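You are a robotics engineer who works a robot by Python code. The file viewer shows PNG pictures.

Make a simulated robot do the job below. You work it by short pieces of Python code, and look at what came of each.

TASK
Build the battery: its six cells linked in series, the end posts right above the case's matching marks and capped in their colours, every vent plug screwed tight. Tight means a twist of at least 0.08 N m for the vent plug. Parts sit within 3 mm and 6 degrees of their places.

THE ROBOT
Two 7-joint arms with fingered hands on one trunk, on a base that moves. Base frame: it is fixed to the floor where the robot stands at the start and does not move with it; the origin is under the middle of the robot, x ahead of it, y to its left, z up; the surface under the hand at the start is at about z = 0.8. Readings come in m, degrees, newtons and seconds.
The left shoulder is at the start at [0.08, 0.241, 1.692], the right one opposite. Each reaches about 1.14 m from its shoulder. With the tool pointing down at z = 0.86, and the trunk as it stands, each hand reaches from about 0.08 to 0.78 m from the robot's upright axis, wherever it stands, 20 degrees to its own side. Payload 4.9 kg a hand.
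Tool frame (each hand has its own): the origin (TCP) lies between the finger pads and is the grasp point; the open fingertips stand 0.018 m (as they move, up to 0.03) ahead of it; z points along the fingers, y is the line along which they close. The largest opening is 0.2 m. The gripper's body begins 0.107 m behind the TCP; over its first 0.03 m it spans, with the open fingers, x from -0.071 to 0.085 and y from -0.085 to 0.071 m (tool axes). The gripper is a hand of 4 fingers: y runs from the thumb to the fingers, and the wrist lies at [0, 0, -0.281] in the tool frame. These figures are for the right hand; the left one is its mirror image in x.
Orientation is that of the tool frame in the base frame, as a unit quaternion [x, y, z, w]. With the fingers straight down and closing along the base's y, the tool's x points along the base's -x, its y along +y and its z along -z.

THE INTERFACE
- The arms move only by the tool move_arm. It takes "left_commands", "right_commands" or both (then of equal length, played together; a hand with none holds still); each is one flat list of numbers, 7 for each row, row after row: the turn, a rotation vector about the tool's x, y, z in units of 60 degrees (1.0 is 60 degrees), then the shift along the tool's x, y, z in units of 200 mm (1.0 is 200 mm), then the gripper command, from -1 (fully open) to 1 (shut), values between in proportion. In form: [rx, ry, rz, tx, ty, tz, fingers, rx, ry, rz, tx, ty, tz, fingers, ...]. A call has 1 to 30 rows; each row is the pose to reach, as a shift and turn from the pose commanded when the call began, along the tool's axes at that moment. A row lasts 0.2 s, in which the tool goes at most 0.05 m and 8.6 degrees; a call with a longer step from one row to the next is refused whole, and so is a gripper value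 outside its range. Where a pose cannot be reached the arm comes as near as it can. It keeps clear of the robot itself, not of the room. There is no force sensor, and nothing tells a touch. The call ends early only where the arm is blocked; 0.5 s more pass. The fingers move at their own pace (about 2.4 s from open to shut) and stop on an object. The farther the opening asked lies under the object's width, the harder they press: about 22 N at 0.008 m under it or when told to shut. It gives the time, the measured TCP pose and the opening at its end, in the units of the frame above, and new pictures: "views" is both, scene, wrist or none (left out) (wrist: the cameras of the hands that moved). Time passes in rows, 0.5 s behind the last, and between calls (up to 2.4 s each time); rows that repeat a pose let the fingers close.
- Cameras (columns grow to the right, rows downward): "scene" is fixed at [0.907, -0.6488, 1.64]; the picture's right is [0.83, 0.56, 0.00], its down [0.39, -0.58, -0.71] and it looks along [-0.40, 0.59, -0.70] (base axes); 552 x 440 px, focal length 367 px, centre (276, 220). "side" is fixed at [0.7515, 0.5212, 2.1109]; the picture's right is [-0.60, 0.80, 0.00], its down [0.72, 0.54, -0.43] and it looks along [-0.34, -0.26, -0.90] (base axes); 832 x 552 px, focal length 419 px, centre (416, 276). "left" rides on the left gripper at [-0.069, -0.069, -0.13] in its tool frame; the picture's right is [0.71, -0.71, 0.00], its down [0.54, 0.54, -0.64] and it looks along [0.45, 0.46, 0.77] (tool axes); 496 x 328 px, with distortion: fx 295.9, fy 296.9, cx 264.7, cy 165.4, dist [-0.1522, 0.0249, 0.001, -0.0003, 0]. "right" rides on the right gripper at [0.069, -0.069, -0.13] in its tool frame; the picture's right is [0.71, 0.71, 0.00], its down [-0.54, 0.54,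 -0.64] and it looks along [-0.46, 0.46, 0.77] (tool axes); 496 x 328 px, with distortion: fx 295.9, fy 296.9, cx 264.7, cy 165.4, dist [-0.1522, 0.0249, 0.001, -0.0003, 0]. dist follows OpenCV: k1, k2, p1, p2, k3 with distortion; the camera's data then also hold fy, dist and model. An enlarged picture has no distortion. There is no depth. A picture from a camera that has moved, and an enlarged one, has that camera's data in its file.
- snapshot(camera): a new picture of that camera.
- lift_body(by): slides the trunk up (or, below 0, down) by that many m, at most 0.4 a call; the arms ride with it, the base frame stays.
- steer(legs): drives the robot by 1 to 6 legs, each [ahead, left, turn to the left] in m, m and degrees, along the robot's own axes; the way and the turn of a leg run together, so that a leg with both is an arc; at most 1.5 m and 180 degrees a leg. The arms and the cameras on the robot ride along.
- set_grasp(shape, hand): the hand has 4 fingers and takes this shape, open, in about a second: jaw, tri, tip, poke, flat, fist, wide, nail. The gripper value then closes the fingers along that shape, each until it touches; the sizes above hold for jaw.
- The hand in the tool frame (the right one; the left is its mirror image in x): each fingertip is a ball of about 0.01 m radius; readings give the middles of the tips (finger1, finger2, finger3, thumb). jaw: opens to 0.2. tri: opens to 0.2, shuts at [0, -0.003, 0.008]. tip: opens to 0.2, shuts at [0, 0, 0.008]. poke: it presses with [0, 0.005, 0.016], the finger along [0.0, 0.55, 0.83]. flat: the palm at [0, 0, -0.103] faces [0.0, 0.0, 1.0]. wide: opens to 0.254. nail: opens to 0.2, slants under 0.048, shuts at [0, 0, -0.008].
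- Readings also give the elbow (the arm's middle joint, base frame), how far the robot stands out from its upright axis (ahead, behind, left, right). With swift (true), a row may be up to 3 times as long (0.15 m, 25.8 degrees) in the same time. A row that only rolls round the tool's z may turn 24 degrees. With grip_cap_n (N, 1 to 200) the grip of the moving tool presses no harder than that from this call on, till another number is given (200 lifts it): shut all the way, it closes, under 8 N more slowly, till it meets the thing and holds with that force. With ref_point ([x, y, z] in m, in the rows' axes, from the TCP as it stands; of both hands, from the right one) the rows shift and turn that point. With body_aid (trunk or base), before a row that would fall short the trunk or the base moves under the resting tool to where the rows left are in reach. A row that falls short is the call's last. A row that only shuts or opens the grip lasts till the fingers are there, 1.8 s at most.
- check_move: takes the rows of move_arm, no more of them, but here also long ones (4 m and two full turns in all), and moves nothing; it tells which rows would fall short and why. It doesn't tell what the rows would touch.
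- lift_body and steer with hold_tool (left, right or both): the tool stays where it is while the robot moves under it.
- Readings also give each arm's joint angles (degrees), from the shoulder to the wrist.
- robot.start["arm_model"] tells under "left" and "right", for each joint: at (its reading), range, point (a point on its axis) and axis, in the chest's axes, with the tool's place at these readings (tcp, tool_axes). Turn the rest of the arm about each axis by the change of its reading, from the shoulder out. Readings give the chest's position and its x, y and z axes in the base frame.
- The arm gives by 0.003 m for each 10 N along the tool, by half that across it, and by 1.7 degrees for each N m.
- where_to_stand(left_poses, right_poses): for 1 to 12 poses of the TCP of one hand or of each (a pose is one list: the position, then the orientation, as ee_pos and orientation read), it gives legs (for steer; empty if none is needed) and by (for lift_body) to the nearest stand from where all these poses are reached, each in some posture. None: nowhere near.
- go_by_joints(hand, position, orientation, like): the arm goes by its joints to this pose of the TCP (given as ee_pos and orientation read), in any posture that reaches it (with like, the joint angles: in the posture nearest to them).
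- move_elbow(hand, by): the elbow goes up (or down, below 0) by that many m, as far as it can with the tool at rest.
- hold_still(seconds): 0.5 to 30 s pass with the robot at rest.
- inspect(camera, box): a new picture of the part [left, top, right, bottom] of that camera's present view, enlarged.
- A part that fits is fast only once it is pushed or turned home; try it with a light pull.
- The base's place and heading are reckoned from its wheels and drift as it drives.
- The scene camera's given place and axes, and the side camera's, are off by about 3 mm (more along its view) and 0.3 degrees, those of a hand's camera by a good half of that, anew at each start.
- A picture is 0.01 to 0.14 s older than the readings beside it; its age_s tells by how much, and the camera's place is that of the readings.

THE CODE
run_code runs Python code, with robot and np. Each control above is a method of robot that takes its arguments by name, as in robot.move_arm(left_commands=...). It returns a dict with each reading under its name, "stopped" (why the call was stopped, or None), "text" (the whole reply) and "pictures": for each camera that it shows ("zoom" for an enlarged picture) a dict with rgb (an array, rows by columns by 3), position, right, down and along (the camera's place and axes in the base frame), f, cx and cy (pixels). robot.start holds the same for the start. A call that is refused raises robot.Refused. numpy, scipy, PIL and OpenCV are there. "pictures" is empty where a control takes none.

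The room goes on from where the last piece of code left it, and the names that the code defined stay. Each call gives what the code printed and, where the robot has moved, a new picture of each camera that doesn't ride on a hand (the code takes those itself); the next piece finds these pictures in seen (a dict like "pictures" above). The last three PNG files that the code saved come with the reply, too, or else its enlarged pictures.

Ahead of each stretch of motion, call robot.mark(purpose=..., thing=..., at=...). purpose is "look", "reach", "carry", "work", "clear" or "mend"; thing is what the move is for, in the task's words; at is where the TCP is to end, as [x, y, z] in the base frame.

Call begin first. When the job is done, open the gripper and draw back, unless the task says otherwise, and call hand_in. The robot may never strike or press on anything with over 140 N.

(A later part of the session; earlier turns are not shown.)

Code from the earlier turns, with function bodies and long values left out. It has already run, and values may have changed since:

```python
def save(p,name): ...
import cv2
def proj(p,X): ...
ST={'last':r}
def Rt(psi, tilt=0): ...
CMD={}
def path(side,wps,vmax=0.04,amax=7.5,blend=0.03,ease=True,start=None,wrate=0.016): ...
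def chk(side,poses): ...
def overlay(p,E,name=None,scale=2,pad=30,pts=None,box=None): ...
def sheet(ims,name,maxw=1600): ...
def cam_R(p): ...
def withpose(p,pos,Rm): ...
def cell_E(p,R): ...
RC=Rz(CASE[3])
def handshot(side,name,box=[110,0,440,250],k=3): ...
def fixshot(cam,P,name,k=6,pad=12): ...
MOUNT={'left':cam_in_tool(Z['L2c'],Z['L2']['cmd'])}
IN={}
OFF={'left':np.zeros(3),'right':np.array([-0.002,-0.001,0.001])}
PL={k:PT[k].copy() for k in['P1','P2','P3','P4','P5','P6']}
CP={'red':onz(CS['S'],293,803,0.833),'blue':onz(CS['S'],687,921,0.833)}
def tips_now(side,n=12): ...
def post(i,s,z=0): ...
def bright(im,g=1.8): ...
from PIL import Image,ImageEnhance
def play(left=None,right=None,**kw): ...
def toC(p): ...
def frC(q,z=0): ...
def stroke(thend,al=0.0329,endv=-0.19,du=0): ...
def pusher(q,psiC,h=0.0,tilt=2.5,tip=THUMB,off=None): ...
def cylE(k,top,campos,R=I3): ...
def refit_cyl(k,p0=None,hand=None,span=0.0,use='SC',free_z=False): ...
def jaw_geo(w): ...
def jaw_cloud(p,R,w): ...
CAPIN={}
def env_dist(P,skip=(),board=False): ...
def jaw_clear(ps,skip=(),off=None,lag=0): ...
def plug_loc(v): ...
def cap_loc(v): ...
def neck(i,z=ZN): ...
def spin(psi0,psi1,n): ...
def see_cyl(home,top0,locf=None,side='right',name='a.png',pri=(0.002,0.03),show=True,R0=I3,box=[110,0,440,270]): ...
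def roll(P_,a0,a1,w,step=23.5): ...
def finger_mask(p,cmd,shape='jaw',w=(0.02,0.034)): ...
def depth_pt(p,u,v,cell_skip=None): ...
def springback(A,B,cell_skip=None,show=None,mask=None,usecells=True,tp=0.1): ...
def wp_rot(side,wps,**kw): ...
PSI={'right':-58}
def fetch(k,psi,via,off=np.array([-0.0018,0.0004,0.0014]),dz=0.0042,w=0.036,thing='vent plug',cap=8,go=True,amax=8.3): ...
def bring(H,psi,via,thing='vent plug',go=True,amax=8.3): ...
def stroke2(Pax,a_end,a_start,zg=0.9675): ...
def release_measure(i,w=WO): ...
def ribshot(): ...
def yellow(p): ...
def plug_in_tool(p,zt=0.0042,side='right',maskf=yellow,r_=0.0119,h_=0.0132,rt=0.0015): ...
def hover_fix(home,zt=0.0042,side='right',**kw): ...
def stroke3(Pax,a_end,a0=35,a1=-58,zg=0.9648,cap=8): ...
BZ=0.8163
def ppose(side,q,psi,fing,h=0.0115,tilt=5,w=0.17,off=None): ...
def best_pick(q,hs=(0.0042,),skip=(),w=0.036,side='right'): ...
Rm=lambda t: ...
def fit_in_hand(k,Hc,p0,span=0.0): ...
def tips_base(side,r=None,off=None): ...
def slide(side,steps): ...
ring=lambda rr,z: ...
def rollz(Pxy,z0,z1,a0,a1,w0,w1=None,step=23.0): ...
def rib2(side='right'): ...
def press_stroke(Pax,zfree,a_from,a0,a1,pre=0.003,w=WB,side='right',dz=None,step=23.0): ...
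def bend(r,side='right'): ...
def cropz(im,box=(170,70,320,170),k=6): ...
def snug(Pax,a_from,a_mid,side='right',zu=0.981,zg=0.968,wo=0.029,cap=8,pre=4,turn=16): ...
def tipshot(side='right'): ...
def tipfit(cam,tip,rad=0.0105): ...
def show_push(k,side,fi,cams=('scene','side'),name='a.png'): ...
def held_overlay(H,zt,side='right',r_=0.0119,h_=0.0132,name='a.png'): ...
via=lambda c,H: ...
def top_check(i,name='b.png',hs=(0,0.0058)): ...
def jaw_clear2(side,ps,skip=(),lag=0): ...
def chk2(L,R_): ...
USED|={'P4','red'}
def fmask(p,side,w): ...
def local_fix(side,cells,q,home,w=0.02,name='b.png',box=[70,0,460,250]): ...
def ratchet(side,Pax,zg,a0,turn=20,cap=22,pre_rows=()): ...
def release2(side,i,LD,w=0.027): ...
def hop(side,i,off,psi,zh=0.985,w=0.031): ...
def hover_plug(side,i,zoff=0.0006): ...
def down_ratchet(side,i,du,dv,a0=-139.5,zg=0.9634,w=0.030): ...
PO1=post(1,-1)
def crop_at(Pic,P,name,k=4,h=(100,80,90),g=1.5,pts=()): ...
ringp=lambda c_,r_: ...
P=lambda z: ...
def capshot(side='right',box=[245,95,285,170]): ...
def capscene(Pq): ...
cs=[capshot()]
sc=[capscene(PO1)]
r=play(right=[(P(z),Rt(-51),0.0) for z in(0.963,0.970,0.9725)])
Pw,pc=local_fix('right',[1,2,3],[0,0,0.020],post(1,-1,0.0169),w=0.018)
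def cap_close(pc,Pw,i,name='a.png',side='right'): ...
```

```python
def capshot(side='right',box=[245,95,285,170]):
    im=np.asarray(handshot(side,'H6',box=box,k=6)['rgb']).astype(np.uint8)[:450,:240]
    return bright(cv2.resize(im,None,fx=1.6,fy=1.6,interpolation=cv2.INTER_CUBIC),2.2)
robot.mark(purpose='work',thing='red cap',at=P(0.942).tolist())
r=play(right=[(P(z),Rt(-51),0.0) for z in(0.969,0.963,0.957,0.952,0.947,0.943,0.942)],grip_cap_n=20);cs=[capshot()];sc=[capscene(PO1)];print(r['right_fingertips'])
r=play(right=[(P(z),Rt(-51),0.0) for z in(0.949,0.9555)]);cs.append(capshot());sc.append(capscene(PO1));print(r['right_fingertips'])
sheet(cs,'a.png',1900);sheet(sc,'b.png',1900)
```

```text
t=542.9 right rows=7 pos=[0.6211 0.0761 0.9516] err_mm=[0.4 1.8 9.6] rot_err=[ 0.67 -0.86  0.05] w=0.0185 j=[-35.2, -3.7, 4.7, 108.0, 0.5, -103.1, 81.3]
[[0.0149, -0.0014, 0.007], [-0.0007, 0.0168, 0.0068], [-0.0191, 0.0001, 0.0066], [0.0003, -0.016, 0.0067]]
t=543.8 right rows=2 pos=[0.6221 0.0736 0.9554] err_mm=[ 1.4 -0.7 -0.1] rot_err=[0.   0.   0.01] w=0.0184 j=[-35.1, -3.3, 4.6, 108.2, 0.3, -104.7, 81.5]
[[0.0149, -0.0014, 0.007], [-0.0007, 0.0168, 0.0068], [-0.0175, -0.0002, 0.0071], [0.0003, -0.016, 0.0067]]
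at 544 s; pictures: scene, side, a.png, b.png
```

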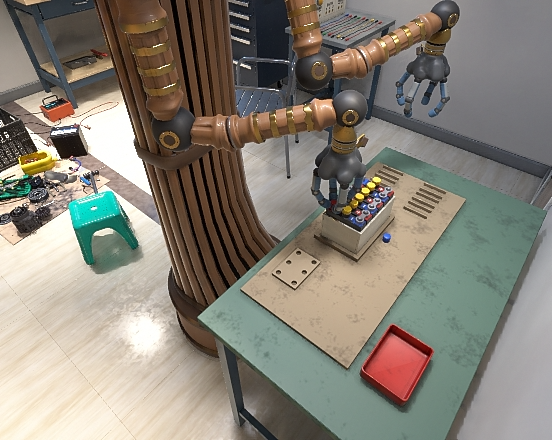

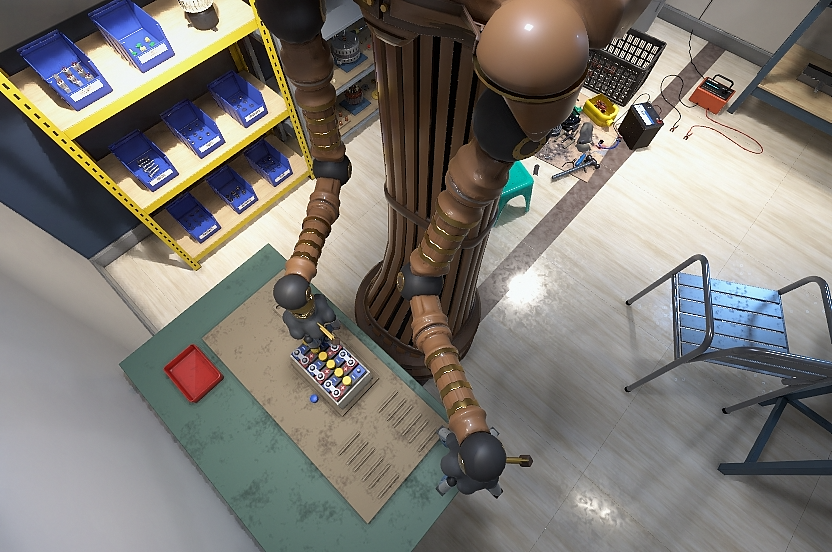

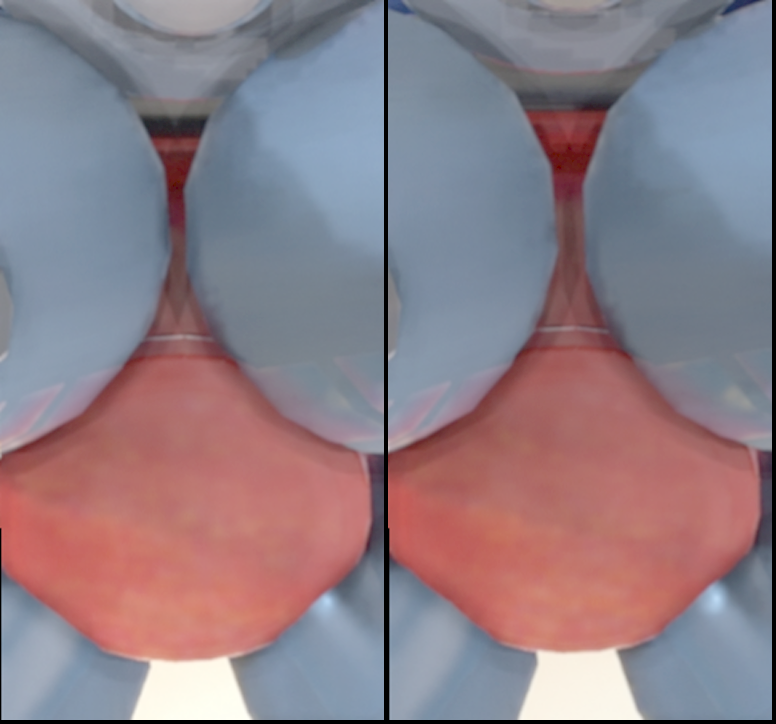

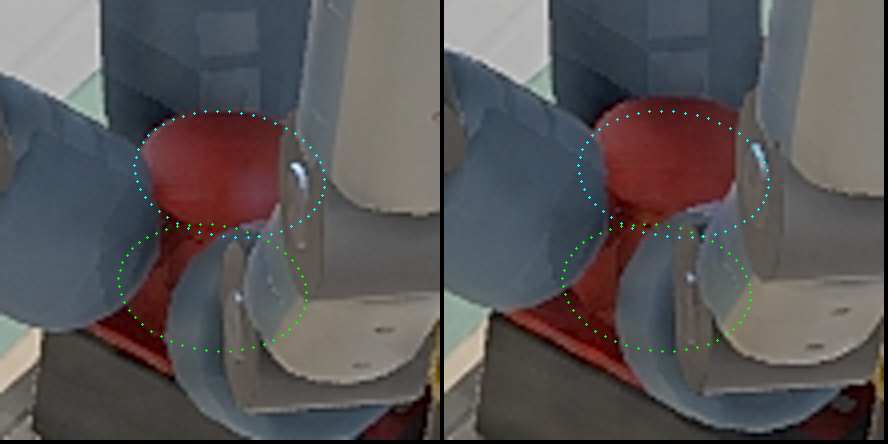

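```python
def disc_sim(c0,pth,c=0.009,r=0.011,rp=0.0105,mu=0.8):
    x=np.array(c0,float);out=[]
    for a,b in zip(pth[:-1],pth[1:]):
        a=np.array(a);b=np.array(b);n=max(1,int(np.linalg.norm(b-a)/0.0002))
        for t in np.arange(1,n+1)/n:
            p=a+(b-a)*t;d=x-p;L=np.linalg.norm(d)
            if L<r+rp:
                nn=d/L;tt=np.array([-nn[1],nn[0]]);vn=r+rp-L;vt=((b-a)/n)@tt/(1+(r/c)**2);x=x+nn*vn+tt*np.clip(vt,-mu*vn,mu*vn)
        d=x-b;out.append((np.round(x*1000,1).tolist(),round(float(np.degrees(np.arctan2(d[0],-d[1]))))))
    return out
qb=toC(CP['blue']);print(qb)
pth=[(0.089,0.042),(0.089,0.018),(0.094,0.006),(0.104,-0.004),(0.112,-0.010)]
for c_ in(0.0073,0.0095,0.011):
    for du in(-0.001,0.001):print(c_,du,disc_sim(qb+[du,0],pth,c=c_))
for u in(0.12,0.125,0.13,0.135):print(u,best_pick((u,-0.02),hs=(0.002,),skip=('blue',),w=0.034)[0])
```

```text
[0.099  0.0159]
0.0073 -0.001 [([103.5, 2.1], 42), ([111.0, -7.2], 52), ([121.9, -15.9], 56), ([130.2, -21.5], 58)]
0.0073 0.001 [([105.5, 4.3], 50), ([113.3, -3.5], 64), ([124.7, -9.8], 74), ([133.3, -12.9], 82)]
0.0095 -0.001 [([102.4, 1.2], 39), ([109.2, -9.2], 45), ([119.3, -19.2], 45), ([126.6, -25.8], 43)]
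0.0095 0.001 [([104.6, 3.2], 46), ([111.8, -6.1], 56), ([122.7, -14.5], 61), ([131.2, -19.8], 63)]
0.011 -0.001 [([101.8, 0.7], 37), ([108.2, -10.1], 41), ([117.8, -20.5], 40), ([124.8, -27.3], 37)]
0.011 0.001 [([104.0, 2.6], 44), ([110.8, -7.4], 51), ([121.4, -16.7], 54), ([129.4, -22.6], 54)]
0.12 (np.float64(-1.2), 45, 0.002)
0.125 (np.float64(3.8), 45, 0.002)
0.13 (np.float64(8.8), 45, 0.002)
0.135 (np.float64(13.8), 45, 0.002)
at 544 s; pictures: none, as the robot has not moved
```

```python
robot.mark(purpose='clear',thing='red cap',at=P(0.99).tolist())
r=play(right=[(P(0.9515),Rt(-51),0.0),(P(0.9515),Rt(-51),0.0),(P(0.9515),Rt(-51),0.030)],grip_cap_n=8);print(r['right_fingertips'])
CAPIN[1]=0.9556
c=CMD['right'];psiB=-38;OFFF=np.array([-0.0022,0.0003,0.0])
g,Rg,w_=ppose('right',(0.089,0.0425),psiB,'th',h=0.013,tilt=2,w=0.17,off=OFFF);print(g,toC(g))
outB=RC.apply([1,0,0]);vB=RC.apply([0,1,0])
ps=[(P(0.960),Rt(-51),0.030),(P(0.974),Rt(-51),0.031)]
ps+=path('right',[(P(0.994)+outB*0.012,Rt(-50),0.04),(np.r_[c['p'][:2]*0.3+g[:2]*0.7,0.997],Rt(-43),0.135),(g+outB*0.014+vB*0.005+[0,0,0.135],Rt(-39),0.17),(g+outB*0.007+vB*0.006+[0,0,0.04],Rg,0.17),(g+outB*0.001+[0,0,0.004],Rg,0.17)],start=dict(p=ps[-1][0],R=ps[-1][1],w=0.031),vmax=0.034,amax=8.3,blend=0.018)+[(g,Rg,0.17)]
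print(len(ps),jaw_clear2('right',ps,lag=2),jaw_clear2('right',ps),chk('right',ps).split('\n')[0])
for p,R,w in ps: print(np.round(toC(p),3),round(p[2],3),round(w,3))
print(chk('right',ps+[ppose('right',(0.115,-0.012),psiB,'th',h=0.013,tilt=2,w=0.17,off=OFFF)]).split('\n')[0])
sheet([capscene(PO1)],'a.png')
```

```text
t=545.6 right rows=3 pos=[0.6195 0.0743 0.9545] err_mm=[-1.2  0.   3. ] rot_err=[ 0.33 -0.25 -0.1 ] w=0.0296 j=[-35.1, -3.6, 4.5, 108.1, 0.4, -104.0, 81.6]
[[0.0172, -0.0008, 0.0052], [-0.0003, 0.0228, 0.0071], [-0.0223, 0.0004, 0.0067], [-0.0003, -0.0231, 0.0071]]
[0.8384 0.1256 0.8406] [ 0.1715 -0.0078]
18 [-4  6  9 18 19 19 20 23 29 28 33 41 38 27 21 11  5  4] [-4  6  9 18 22 19 20 23 29 28 33 41 38 27 21 11  5  4] every row is in reach
[-0.04  -0.081] 0.96 0.03
[-0.04  -0.081] 0.974 0.031
[-0.033 -0.081] 0.985 0.036
[-0.013 -0.076] 0.994 0.05
[ 0.008 -0.068] 0.995 0.065
[ 0.03 -0.06] 0.995 0.08
[ 0.051 -0.051] 0.996 0.095
[ 0.073 -0.043] 0.996 0.11
[ 0.095 -0.035] 0.997 0.125
[ 0.119 -0.026] 0.994 0.14
[ 0.148 -0.016] 0.986 0.153
[ 0.176 -0.006] 0.977 0.166
[ 0.184 -0.003] 0.953 0.17
[ 0.181 -0.002] 0.921 0.17
[ 0.179 -0.002] 0.889 0.17
[ 0.175 -0.006] 0.858 0.17
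[ 0.172 -0.008] 0.845 0.17
[ 0.171 -0.008] 0.841 0.17
every row is in reach
at 546 s; pictures: scene, side, a.png
```

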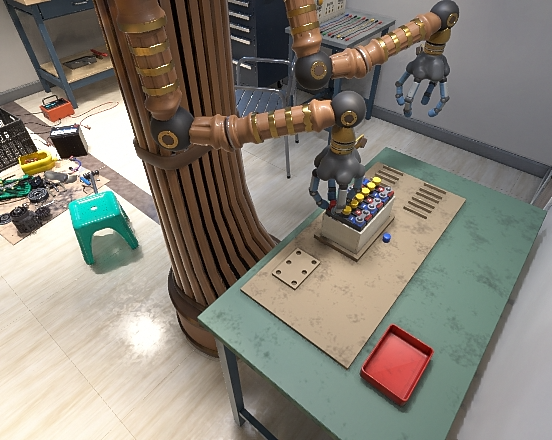

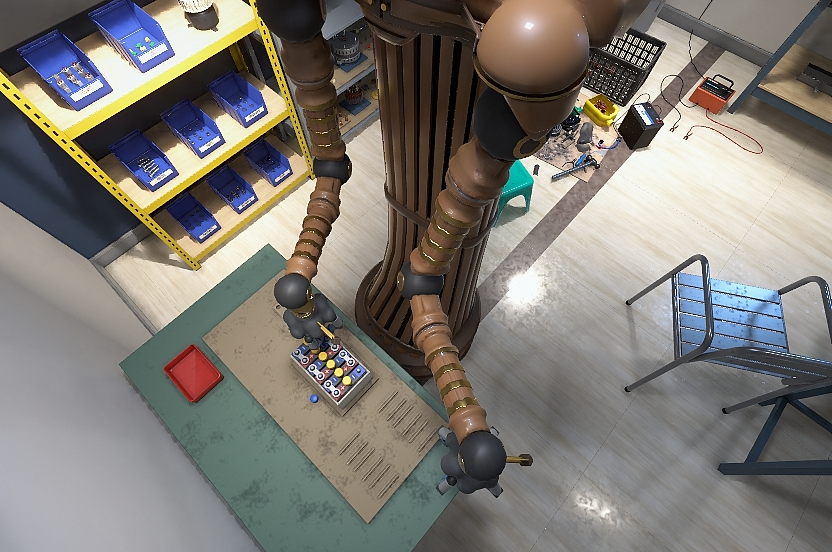

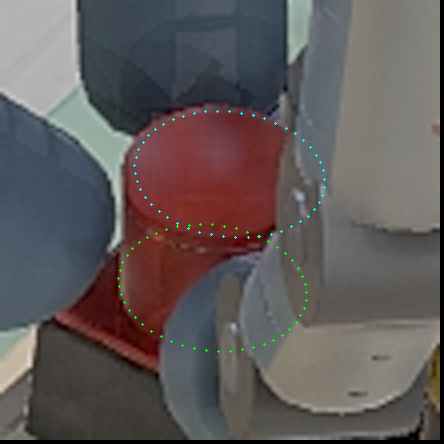

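```python
r=play(right=[(P(0.955),Rt(-51),0.030),(P(0.959),Rt(-51),0.030),(P(0.964),Rt(-51),0.030),(P(0.974),Rt(-51),0.030),(P(0.982),Rt(-51),0.030)]);print(r['right_fingertips'])
H6=handshot('right','H6',box=[205,55,325,185],k=6);save(H6,'b.png')
sheet([cv2.resize(capscene(PO1),None,fx=1.5,fy=1.5)],'a.png')
```

```text
t=547.1 right rows=5 pos=[0.6195 0.0757 0.9834] err_mm=[-1.2  1.4  1.4] rot_err=[ 0.11  0.04 -0.1 ] w=0.0287 j=[-34.8, -2.7, 4.4, 111.3, 0.3, -108.5, 81.5]
[[0.0251, 0.0, 0.0087], [0.0, 0.024, 0.0084], [-0.0244, 0.0001, 0.0083], [-0.0006, -0.0235, 0.0089]]
at 547 s; pictures: scene, side, b.png, a.png
```

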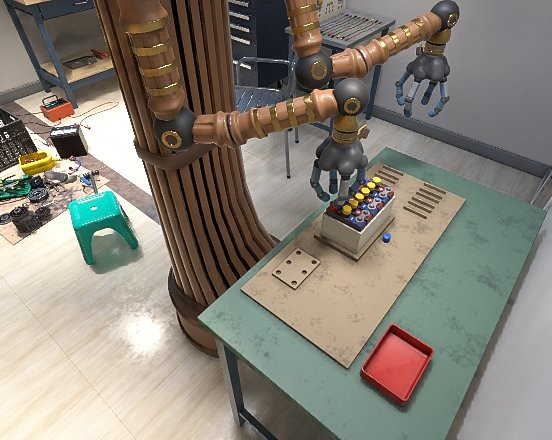

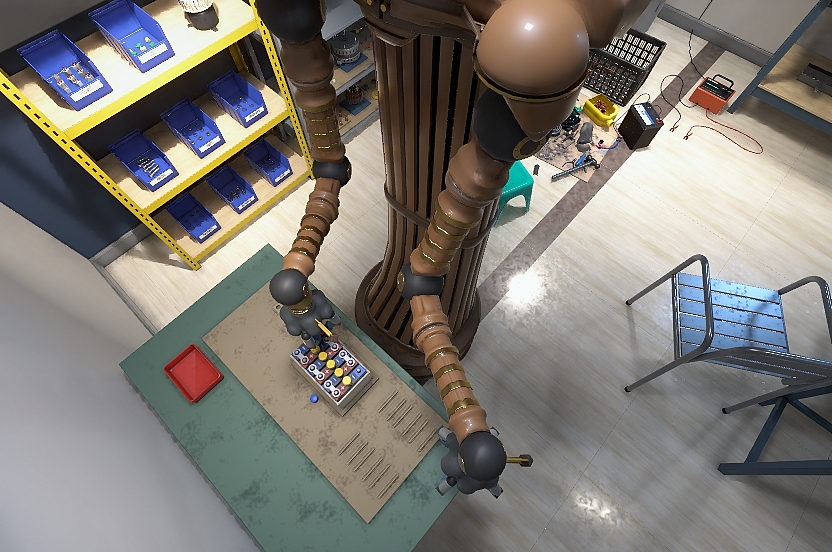

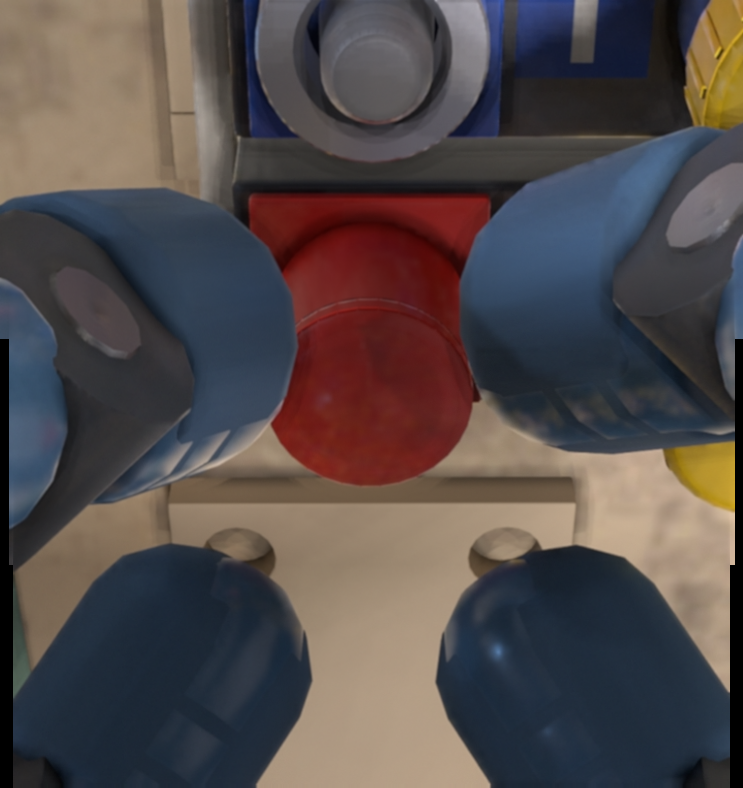

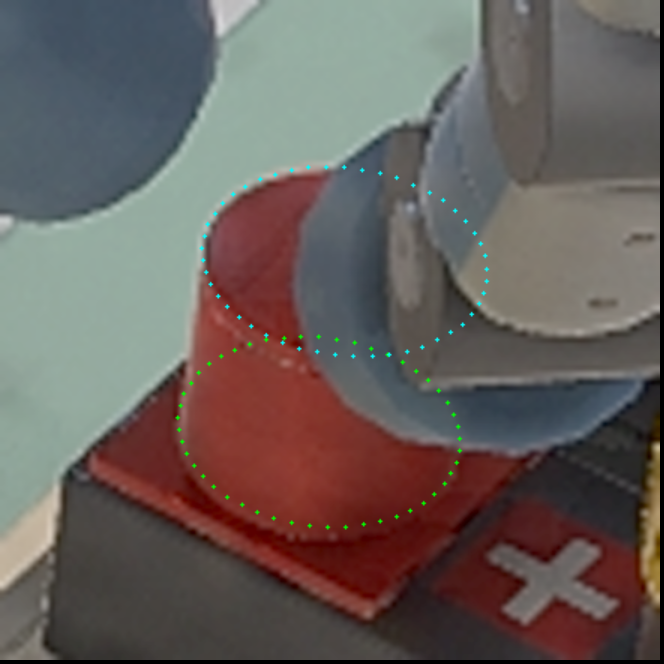

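```python
c=CMD['right']
ps=path('right',[(P(0.994)+outB*0.015,Rt(-50),0.042),(np.r_[c['p'][:2]*0.3+g[:2]*0.7,0.997],Rt(-43),0.135),(g+outB*0.014+vB*0.005+[0,0,0.135],Rt(-39),0.17),(g+outB*0.007+vB*0.006+[0,0,0.04],Rg,0.17),(g+outB*0.001+[0,0,0.004],Rg,0.17)],vmax=0.034,amax=8.3,blend=0.018)+[(g,Rg,0.17)]
cl=jaw_clear2('right',ps,lag=2);t=chk('right',ps);print(len(ps),cl,t.split('\n')[0]);assert t.startswith('every') and cl.min()>2
robot.mark(purpose='reach',thing='blue cap',at=g.tolist())
r=play(right=ps);PSI['right']=psiB;print(r['right_fingertips'])
def push_view(k,side,fi,off,p0=None,span=0.004,use='S'):
    D=CP if k in CP else PL;p,ims=refit_cyl(k,p0=p0,use=use,span=span);p=p-[0.0005,-0.0006,0]
    c=CMD[side];T=c['p']+off+c['R'].apply(tips_now(side)[fi])
    Pic=fixshot('side',[p+[0.03,0.03,0],p+[-0.03,-0.03,0],p+[0.03,-0.03,0],p+[-0.03,0.03,0]],'tmp',pad=6)
    im=crop_at(Pic,p,None,k=3,h=(110,110,110),g=1.3,pts=[(tipfit(Pic,T),(255,0,0)),(ringp(p-[0,0,0.002],0.011),(0,255,0))])
    print('tip',np.round(toC(T),4),round(T[2]-BZ,4),'part',np.round(toC(p),4),'part-tip',np.round((toC(p)-toC(T))*1000,1))
    H=handshot(side,'Hv',box=[40,0,300,200],k=3);sheet([im,bright(np.asarray(H['rgb']).astype(np.uint8),1.2)],'a.png');return p,T
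p,T=push_view('blue','right',3,OFFF)
```

```text
16 [12 18 19 19 20 23 30 28 33 41 38 27 21 11  5  4] every row is in reach
t=551.3 right rows=16 pos=[0.8374 0.1241 0.8404] err_mm=[-1.  -1.5 -0.2] rot_err=[-0.06  0.05 -0.31] w=0.1698 j=[-29.1, 27.0, 7.1, 52.4, -5.2, -78.2, 61.8]
[[0.0949, 0.0002, 0.0084], [0.0005, 0.0942, 0.0086], [-0.0945, 0.0008, 0.0094], [0.0002, -0.0951, 0.0085]]
blue [0.7644 0.1564 0.8364] moved [-4.4 -0.3  0. ] inl 0.33 case [0.0947 0.0152]
tip [0.0887 0.0426] 0.0133 part [0.0941 0.0158] part-tip [  5.5 -26.8]
at 551 s; pictures: scene, side, a.png
```

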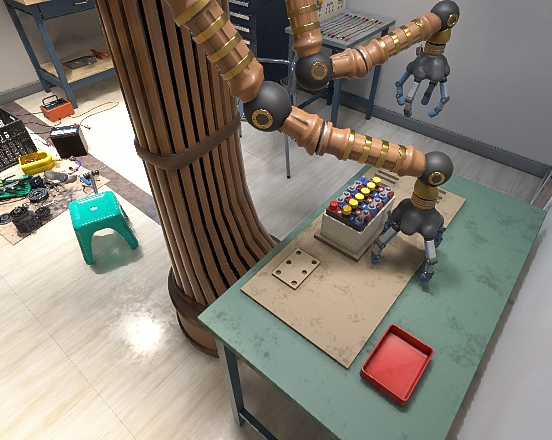

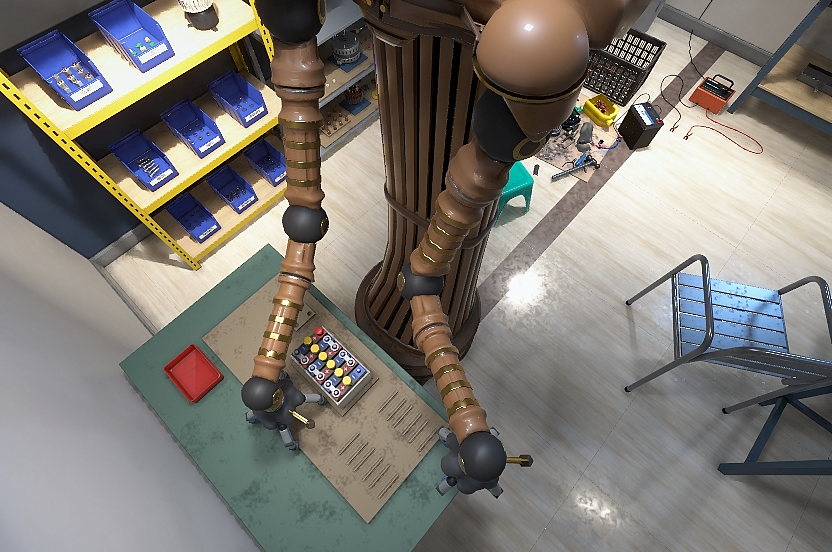

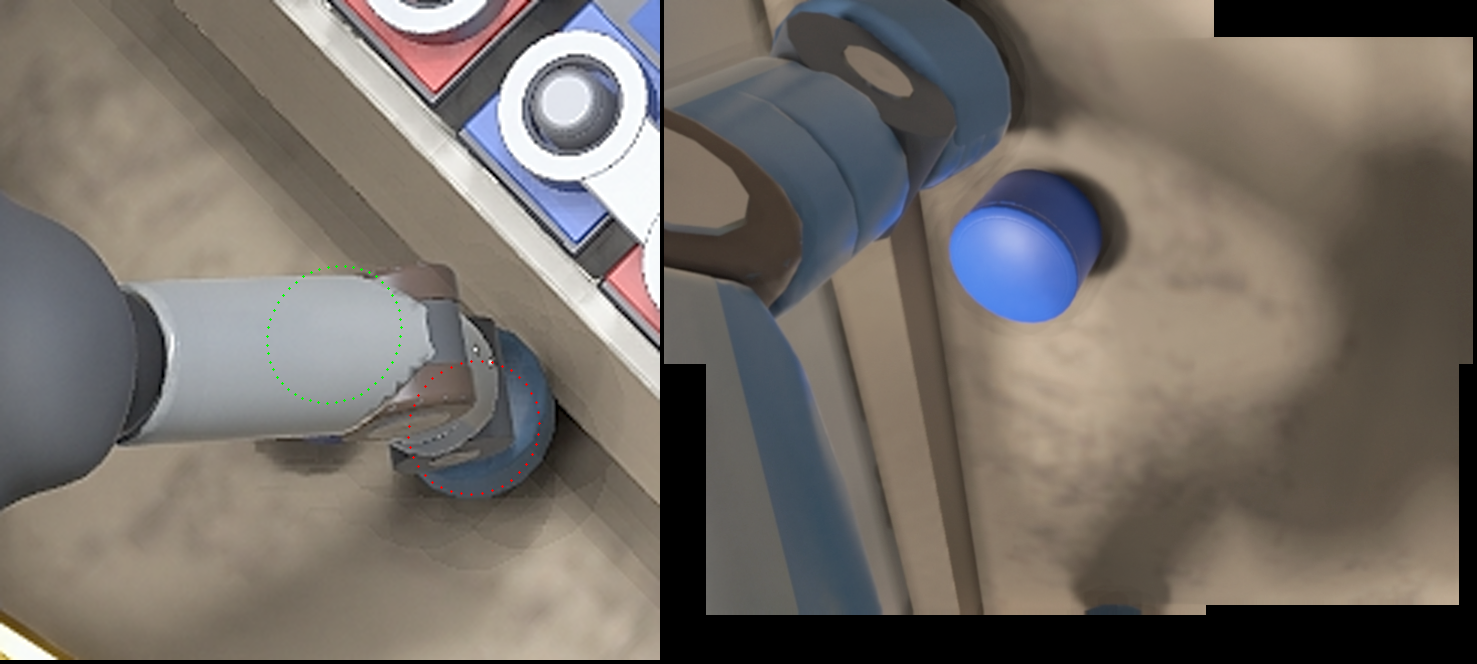

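```python
def hand_rel(k,p0,box=[60,20,260,160],span=0.005,fi=3,off=OFFF):
    H=handshot('right','Hv',box=box,k=3);c=CMD['right'];a,b=MOUNT['right']
    cam=withpose(H,c['p']+off+c['R'].apply(a),(c['R']*b).as_matrix())
    p,E=fit_in_hand(k,cam,p0,span);T=c['p']+off+c['R'].apply(np.array(ST['last']['right_fingertips'][fi]))
    d=toC(p)-toC(T);print('tip',np.round(toC(T),4),'part-tip',np.round(d*1000,1),'angle',round(np.degrees(np.arctan2(d[0],-d[1]))),'dist',round(np.linalg.norm(d)*1000,1))
    sheet([bright(overlay(cam,E,scale=1.3,pad=200),1.2)],'a.png');return p,T
p,T=hand_rel('blue',CP['blue'])
ps=slide('right',[(0.0005,-0.004),(0.0008,-0.012),(0.001,-0.020),(0.0025,-0.028),(0.005,-0.034),(0.006,-0.036)])
robot.mark(purpose='work',thing='blue cap',at=ps[-1][0].tolist())
r=play(right=ps)
p,T=hand_rel('blue',frC([0.112,-0.008],0.8364),span=0.008)
```

```text
blue [0.77   0.1583 0.8364] inl 0.6 case [0.1    0.0177]
tip [0.089  0.0427] part-tip [ 11. -25.] angle 24 dist 27.3
t=552.8 right rows=6 pos=[0.8392 0.0883 0.8397] err_mm=[-1.4 -0.9 -0.9] rot_err=[-0.06  0.05 -0.31] w=0.1698 j=[-26.7, 24.7, 7.6, 56.2, -5.0, -79.6, 58.7]
blue [0.7771 0.1323 0.8364] inl 0.55 case [ 0.1099 -0.0075]
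tip [0.095  0.0067] part-tip [ 14.8 -14.2] angle 46 dist 20.5
at 553 s; pictures: scene, side, a.png
```

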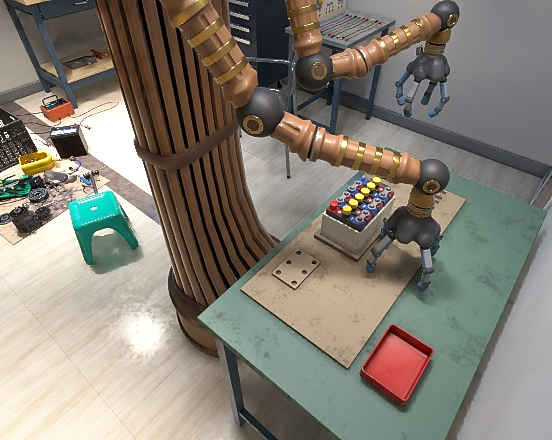

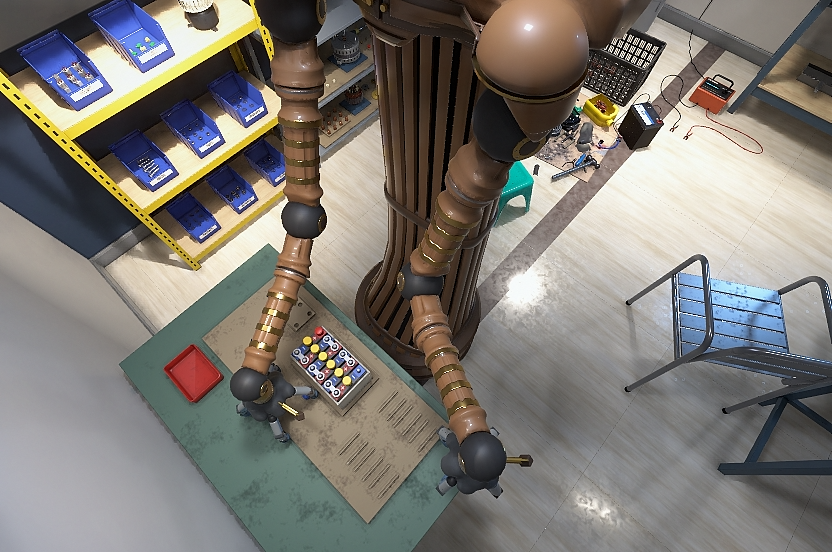

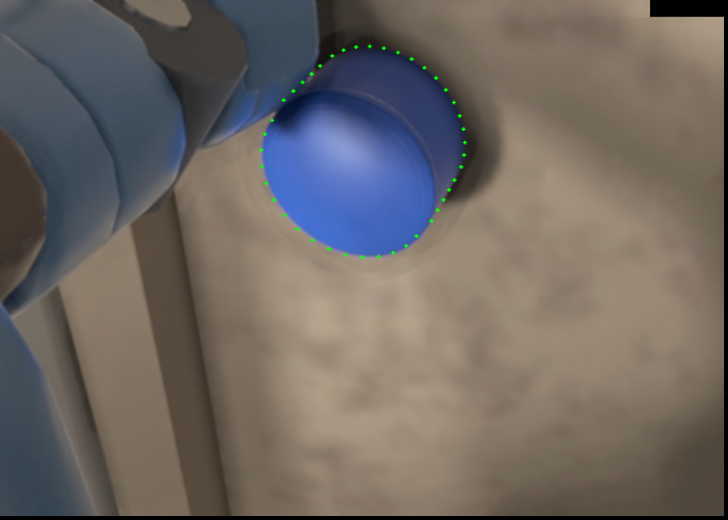

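```python
ps1=slide('right',[(0.0035,-0.004),(0.0095,-0.0105),(0.0155,-0.0165),(0.020,-0.0205),(0.0212,-0.0215)])
print(disc_sim((0.1093,-0.0085),[(0.095,0.0067)]+[(0.095+a,0.0067+b) for a,b in[(0.0035,-0.004),(0.0095,-0.0105),(0.0155,-0.0165),(0.020,-0.0205),(0.0212,-0.0215)]],c=0.0095,rp=0.0098))
CP['blue']=frC([0.131,-0.029],0.8364)
e=dict(p=ps1[-1][0],R=ps1[-1][1],w=0.17)
Hh=CP['blue']+[0,0,0.028]-OFFF
ps2=[(e['p']+RC.apply([-0.003,0.004,0.008]),e['R'],0.17),(e['p']+RC.apply([-0.004,0.005,0.025]),e['R'],0.166)]
e2=dict(p=ps2[-1][0],R=e['R'],w=0.166)
ps2+=path('right',[(e['p']+RC.apply([-0.005,0.006,0.032]),Rt(-40),0.135),(Hh*0.7+e['p']*0.3+[0,0,0.012],Rt(-49),0.047),(Hh,Rt(-51),0.035)],start=e2,vmax=0.02,amax=8.3,blend=0.012,wrate=0.017)
cl=jaw_clear2('right',ps2,lag=2);t=chk('right',ps1+ps2);print(len(ps2),cl,jaw_clear2('right',ps2),t.split('\n')[0])
for p,R,w in ps2: print(np.round(toC(p),3),round(p[2],3),round(w,3))
```

```text
[([112.8, -12.4], 44), ([118.9, -18.8], 44), ([124.8, -24.9], 44), ([129.1, -29.1], 43), ([130.2, -30.2], 42)]
12 [ 4 13 14 17 19 19 18 18 17 16 10  8] [ 4 13 14 17 19 19 18 18 17 16 15 11] every row is in reach
[ 0.196 -0.061] 0.849 0.17
[ 0.195 -0.06 ] 0.866 0.166
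[ 0.194 -0.06 ] 0.867 0.16
[ 0.194 -0.06 ] 0.87 0.144
[ 0.19  -0.058] 0.872 0.128
[ 0.183 -0.054] 0.872 0.112
[ 0.176 -0.051] 0.871 0.097
[ 0.168 -0.047] 0.871 0.081
[ 0.161 -0.044] 0.87 0.065
[ 0.153 -0.04 ] 0.869 0.049
[ 0.139 -0.032] 0.866 0.039
[ 0.133 -0.029] 0.864 0.035
at 553 s; pictures: scene, side
```

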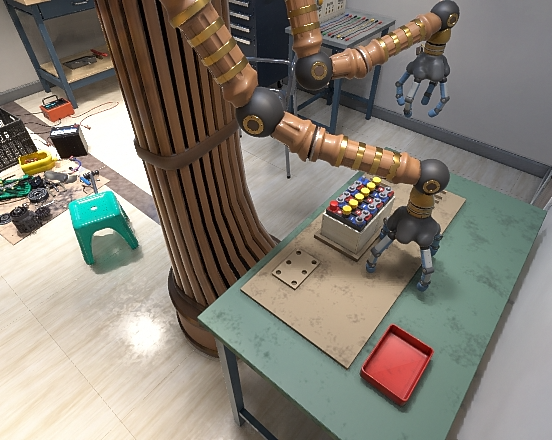

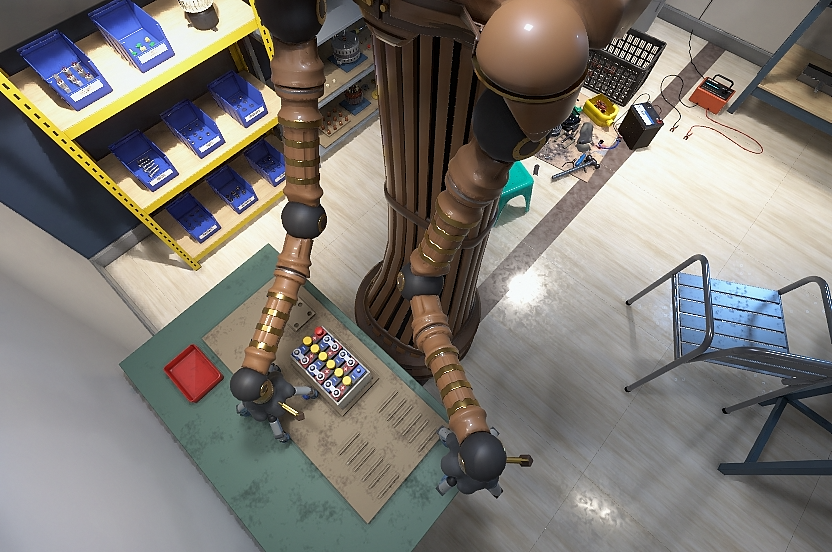

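```python
robot.mark(purpose='work',thing='blue cap',at=ps1[-1][0].tolist())
r=play(right=ps1)
robot.mark(purpose='reach',thing='blue cap',at=Hh.tolist())
r=play(right=ps2);PSI['right']=-51;print(r['right_fingertips'])
H=handshot('right','Hv',box=[130,20,420,260],k=3);c=CMD['right'];a,b=MOUNT['right'];cam=withpose(H,c['p']+OFFF+c['R'].apply(a),(c['R']*b).as_matrix())
pbh,E=fit_in_hand('blue',cam,CP['blue'],0.008)
pbc,ims=refit_cyl('blue',p0=pbh,use='SC',span=0.003)
print(best_pick(toC(pbh),hs=(0.005,),skip=('blue',),w=0.034))
sheet([bright(overlay(cam,E,scale=1.2,pad=250),1.3)]+ims,'a.png')
```

```text
t=554.1 right rows=5 pos=[0.8584 0.065  0.8401] err_mm=[-1.  -0.6 -0.5] rot_err=[-0.06  0.05 -0.31] w=0.1698 j=[-24.0, 26.5, 8.1, 53.4, -5.4, -78.4, 55.9]
t=557.1 right rows=12 pos=[0.7984 0.1074 0.865 ] err_mm=[ 0.3 -1.   0.6] rot_err=[-0.25  0.03  0.01] w=0.039 j=[-31.0, 19.7, 9.5, 67.3, -3.3, -86.7, 73.1]
[[0.0283, 0.0002, 0.0078], [0.0002, 0.0284, 0.0081], [-0.0287, 0.0003, 0.0086], [-0.0004, -0.0303, 0.0084]]
blue [0.7959 0.1103 0.8364] inl 0.81 case [ 0.1308 -0.0274]
blue [0.7949 0.1066 0.8364] moved [-1.  -2.1  0. ] inl 0.63 case [ 0.1303 -0.0312]
[(np.float64(9.7), 45, 0.005), (np.float64(7.6), 48, 0.005), (np.float64(7.6), 42, 0.005)]
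at 557 s; pictures: scene, side, a.png
```

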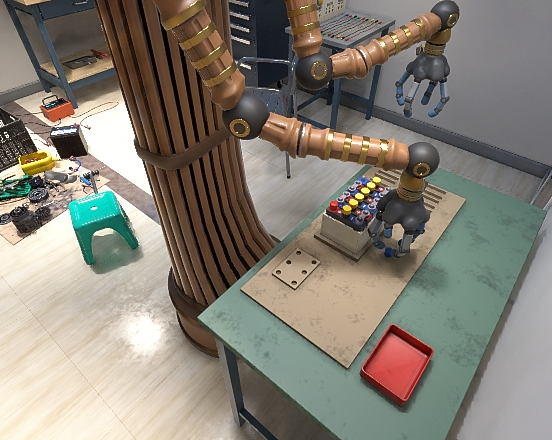

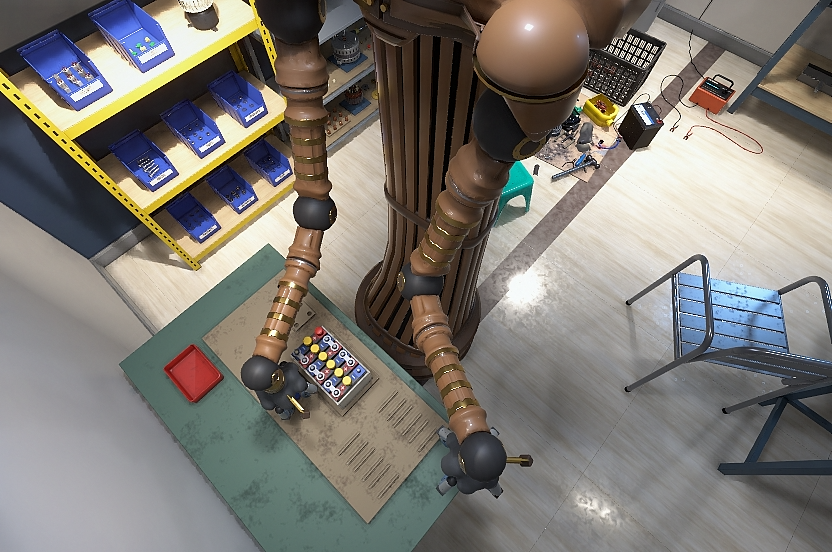

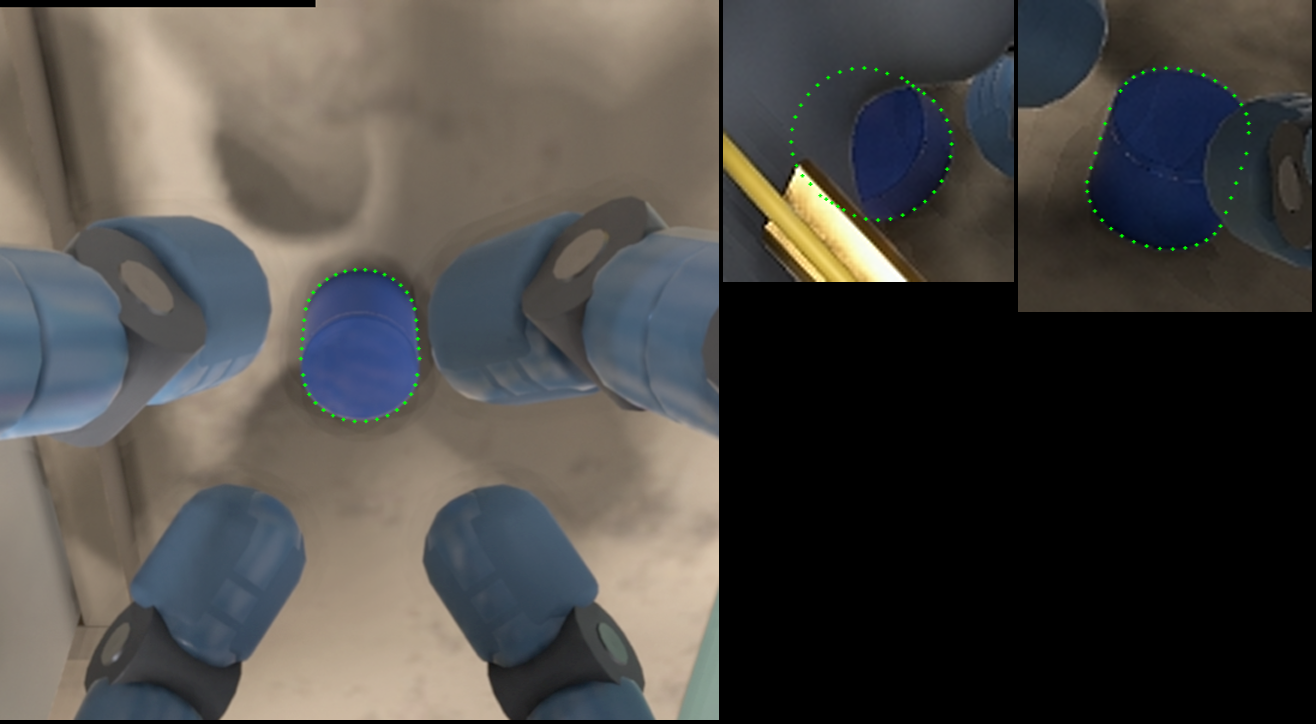

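```python
CP['blue']=np.array([0.7946,0.1074,0.8364]);c=CMD['right'];gB=np.r_[c['p'][:2]+[0.0,0.0003],0.8410]
ps=[(gB+[0,0,z],Rt(-51),0.035) for z in(0.017,0.009,0.002,0)]
print(jaw_clear2('right',ps,('blue',)))
robot.mark(purpose='reach',thing='blue cap',at=gB.tolist())
r=play(right=ps+[(gB,Rt(-51),0.0)],grip_cap_n=8);print(r['right_fingertips']);USED.add('blue')
H=handshot('right','Hv',box=[170,40,370,220],k=4);held_overlay(H,0.0045,r_=0.011,h_=0.020,name='a.png')
PO6=post(6,-1);Hn=np.r_[PO6[:2]-[-0.0025,0.0002],0.9785];c=CMD['right']
psR=wp_rot('right',[(c['p']+outB*0.004+[0,0,0.04],-51,0.0),(c['p']+outB*0.002+[0,0,0.125],-51,0.0),(np.r_[c['p'][:2]*0.7+Hn[:2]*0.3,1.003],-51,0.0),(np.r_[c['p'][:2]*0.15+Hn[:2]*0.85,1.001],-51,0.0),(Hn+[0,0,0.016],-51,0.0),(Hn,-51,0.0)],vmax=0.032,blend=0.018)
print(len(psR),jaw_clear2('right',psR));print(chk('right',psR))
print([ (round(float(env_dist((p+OFF['right']+[0,0,-0.0245])[None])[0]*1000))) for p,R,w in psR])
for a_ in(-57,-51,-45,-39):print(a_,jaw_clear2('right',[(np.r_[Hn[:2],0.9583],Rt(a_),0.017),(np.r_[Hn[:2],0.9583],Rt(a_),0.03)]))
```

```text
[11 11 11 10]
t=559.7 right rows=5 pos=[0.7978 0.1086 0.8417] err_mm=[-0.3 -0.1  0.7] rot_err=[-0.15  0.07  0.01] w=0.0152 j=[-30.8, 20.5, 9.4, 62.7, -3.4, -83.0, 73.1]
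[[0.0168, 0.0001, 0.0078], [-0.0003, 0.0172, 0.0086], [-0.0181, -0.0005, 0.0083], [0.0005, -0.0172, 0.0083]]
13 [15 23 32 43 48 41 38 36 26 25 23 18 12]
every row is in reach
right fingertips at the last pose, as now bent (base frame): [[0.651, 0.247, 0.971], [0.649, 0.223, 0.971], [0.624, 0.225, 0.971], [0.627, 0.25, 0.971]]
[57, 67, 72, 72, 72, 55, 45, 31, 30, 19, 20, 16, 5]
-57 [-1 -3]
-51 [-2 -4]
-45 [-2 -5]
-39 [-2 -4]
at 560 s; pictures: scene, side, a.png
```

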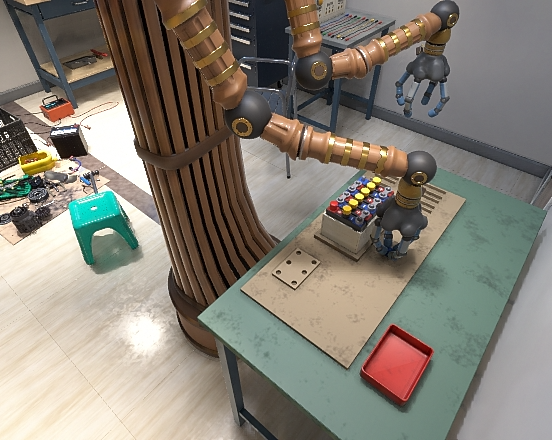

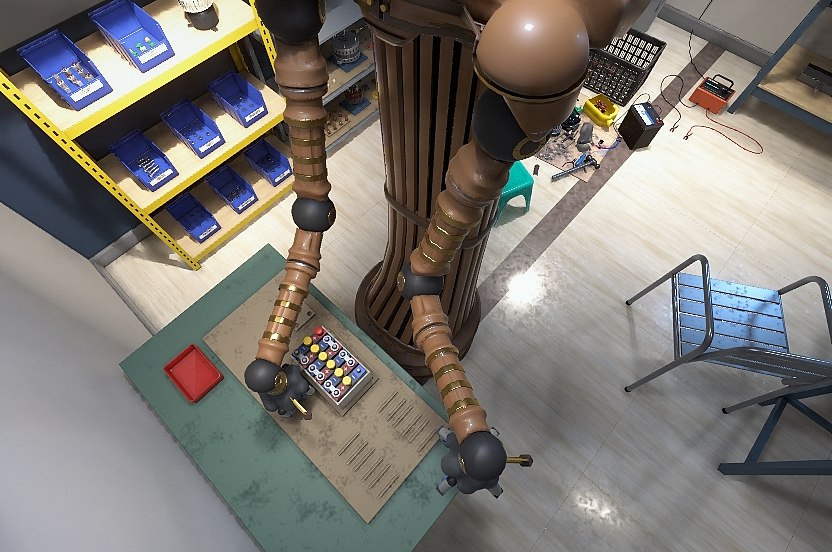

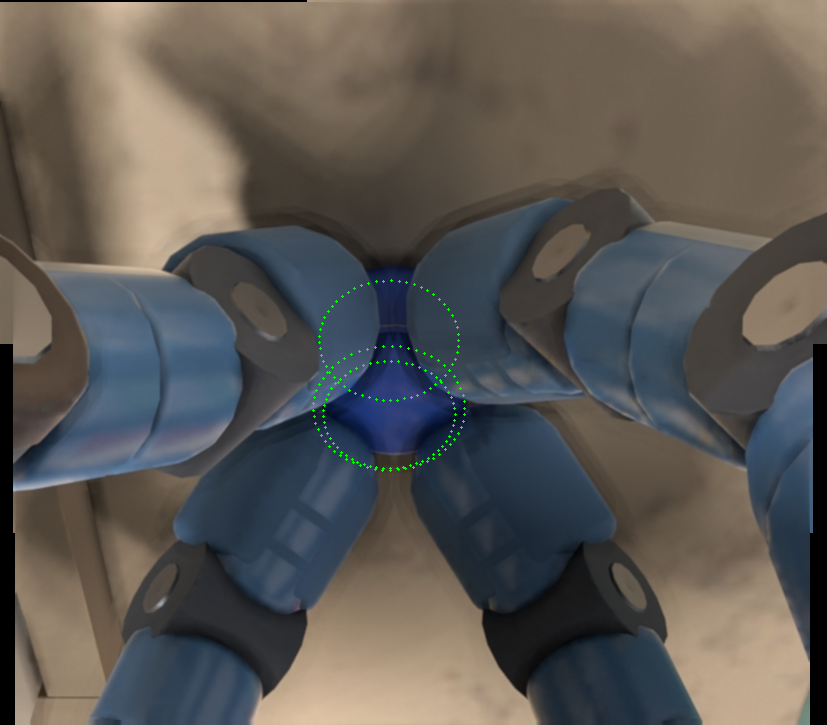

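```python
gB2=gB-[0,0,0.0027]
robot.mark(purpose='mend',thing='blue cap',at=gB2.tolist())
r=play(right=[(gB,Rt(-51),0.026),(gB2,Rt(-51),0.026),(gB2,Rt(-51),0.0)],grip_cap_n=8);print(r['right_fingertips'])
H=handshot('right','Hv',box=[170,40,370,220],k=4);held_overlay(H,0.005,r_=0.011,h_=0.020,name='a.png')
```

```text
t=561.8 right rows=3 pos=[0.798  0.1075 0.8387] err_mm=[-0.1 -1.2  0.4] rot_err=[-0.15  0.07  0.01] w=0.0176 j=[-30.7, 20.6, 9.4, 62.1, -3.4, -82.5, 73.1]
[[0.018, -0.0007, 0.0074], [-0.0001, 0.0197, 0.0076], [-0.0181, -0.0005, 0.0083], [0.0004, -0.0178, 0.0087]]
at 562 s; pictures: scene, side, a.png
```

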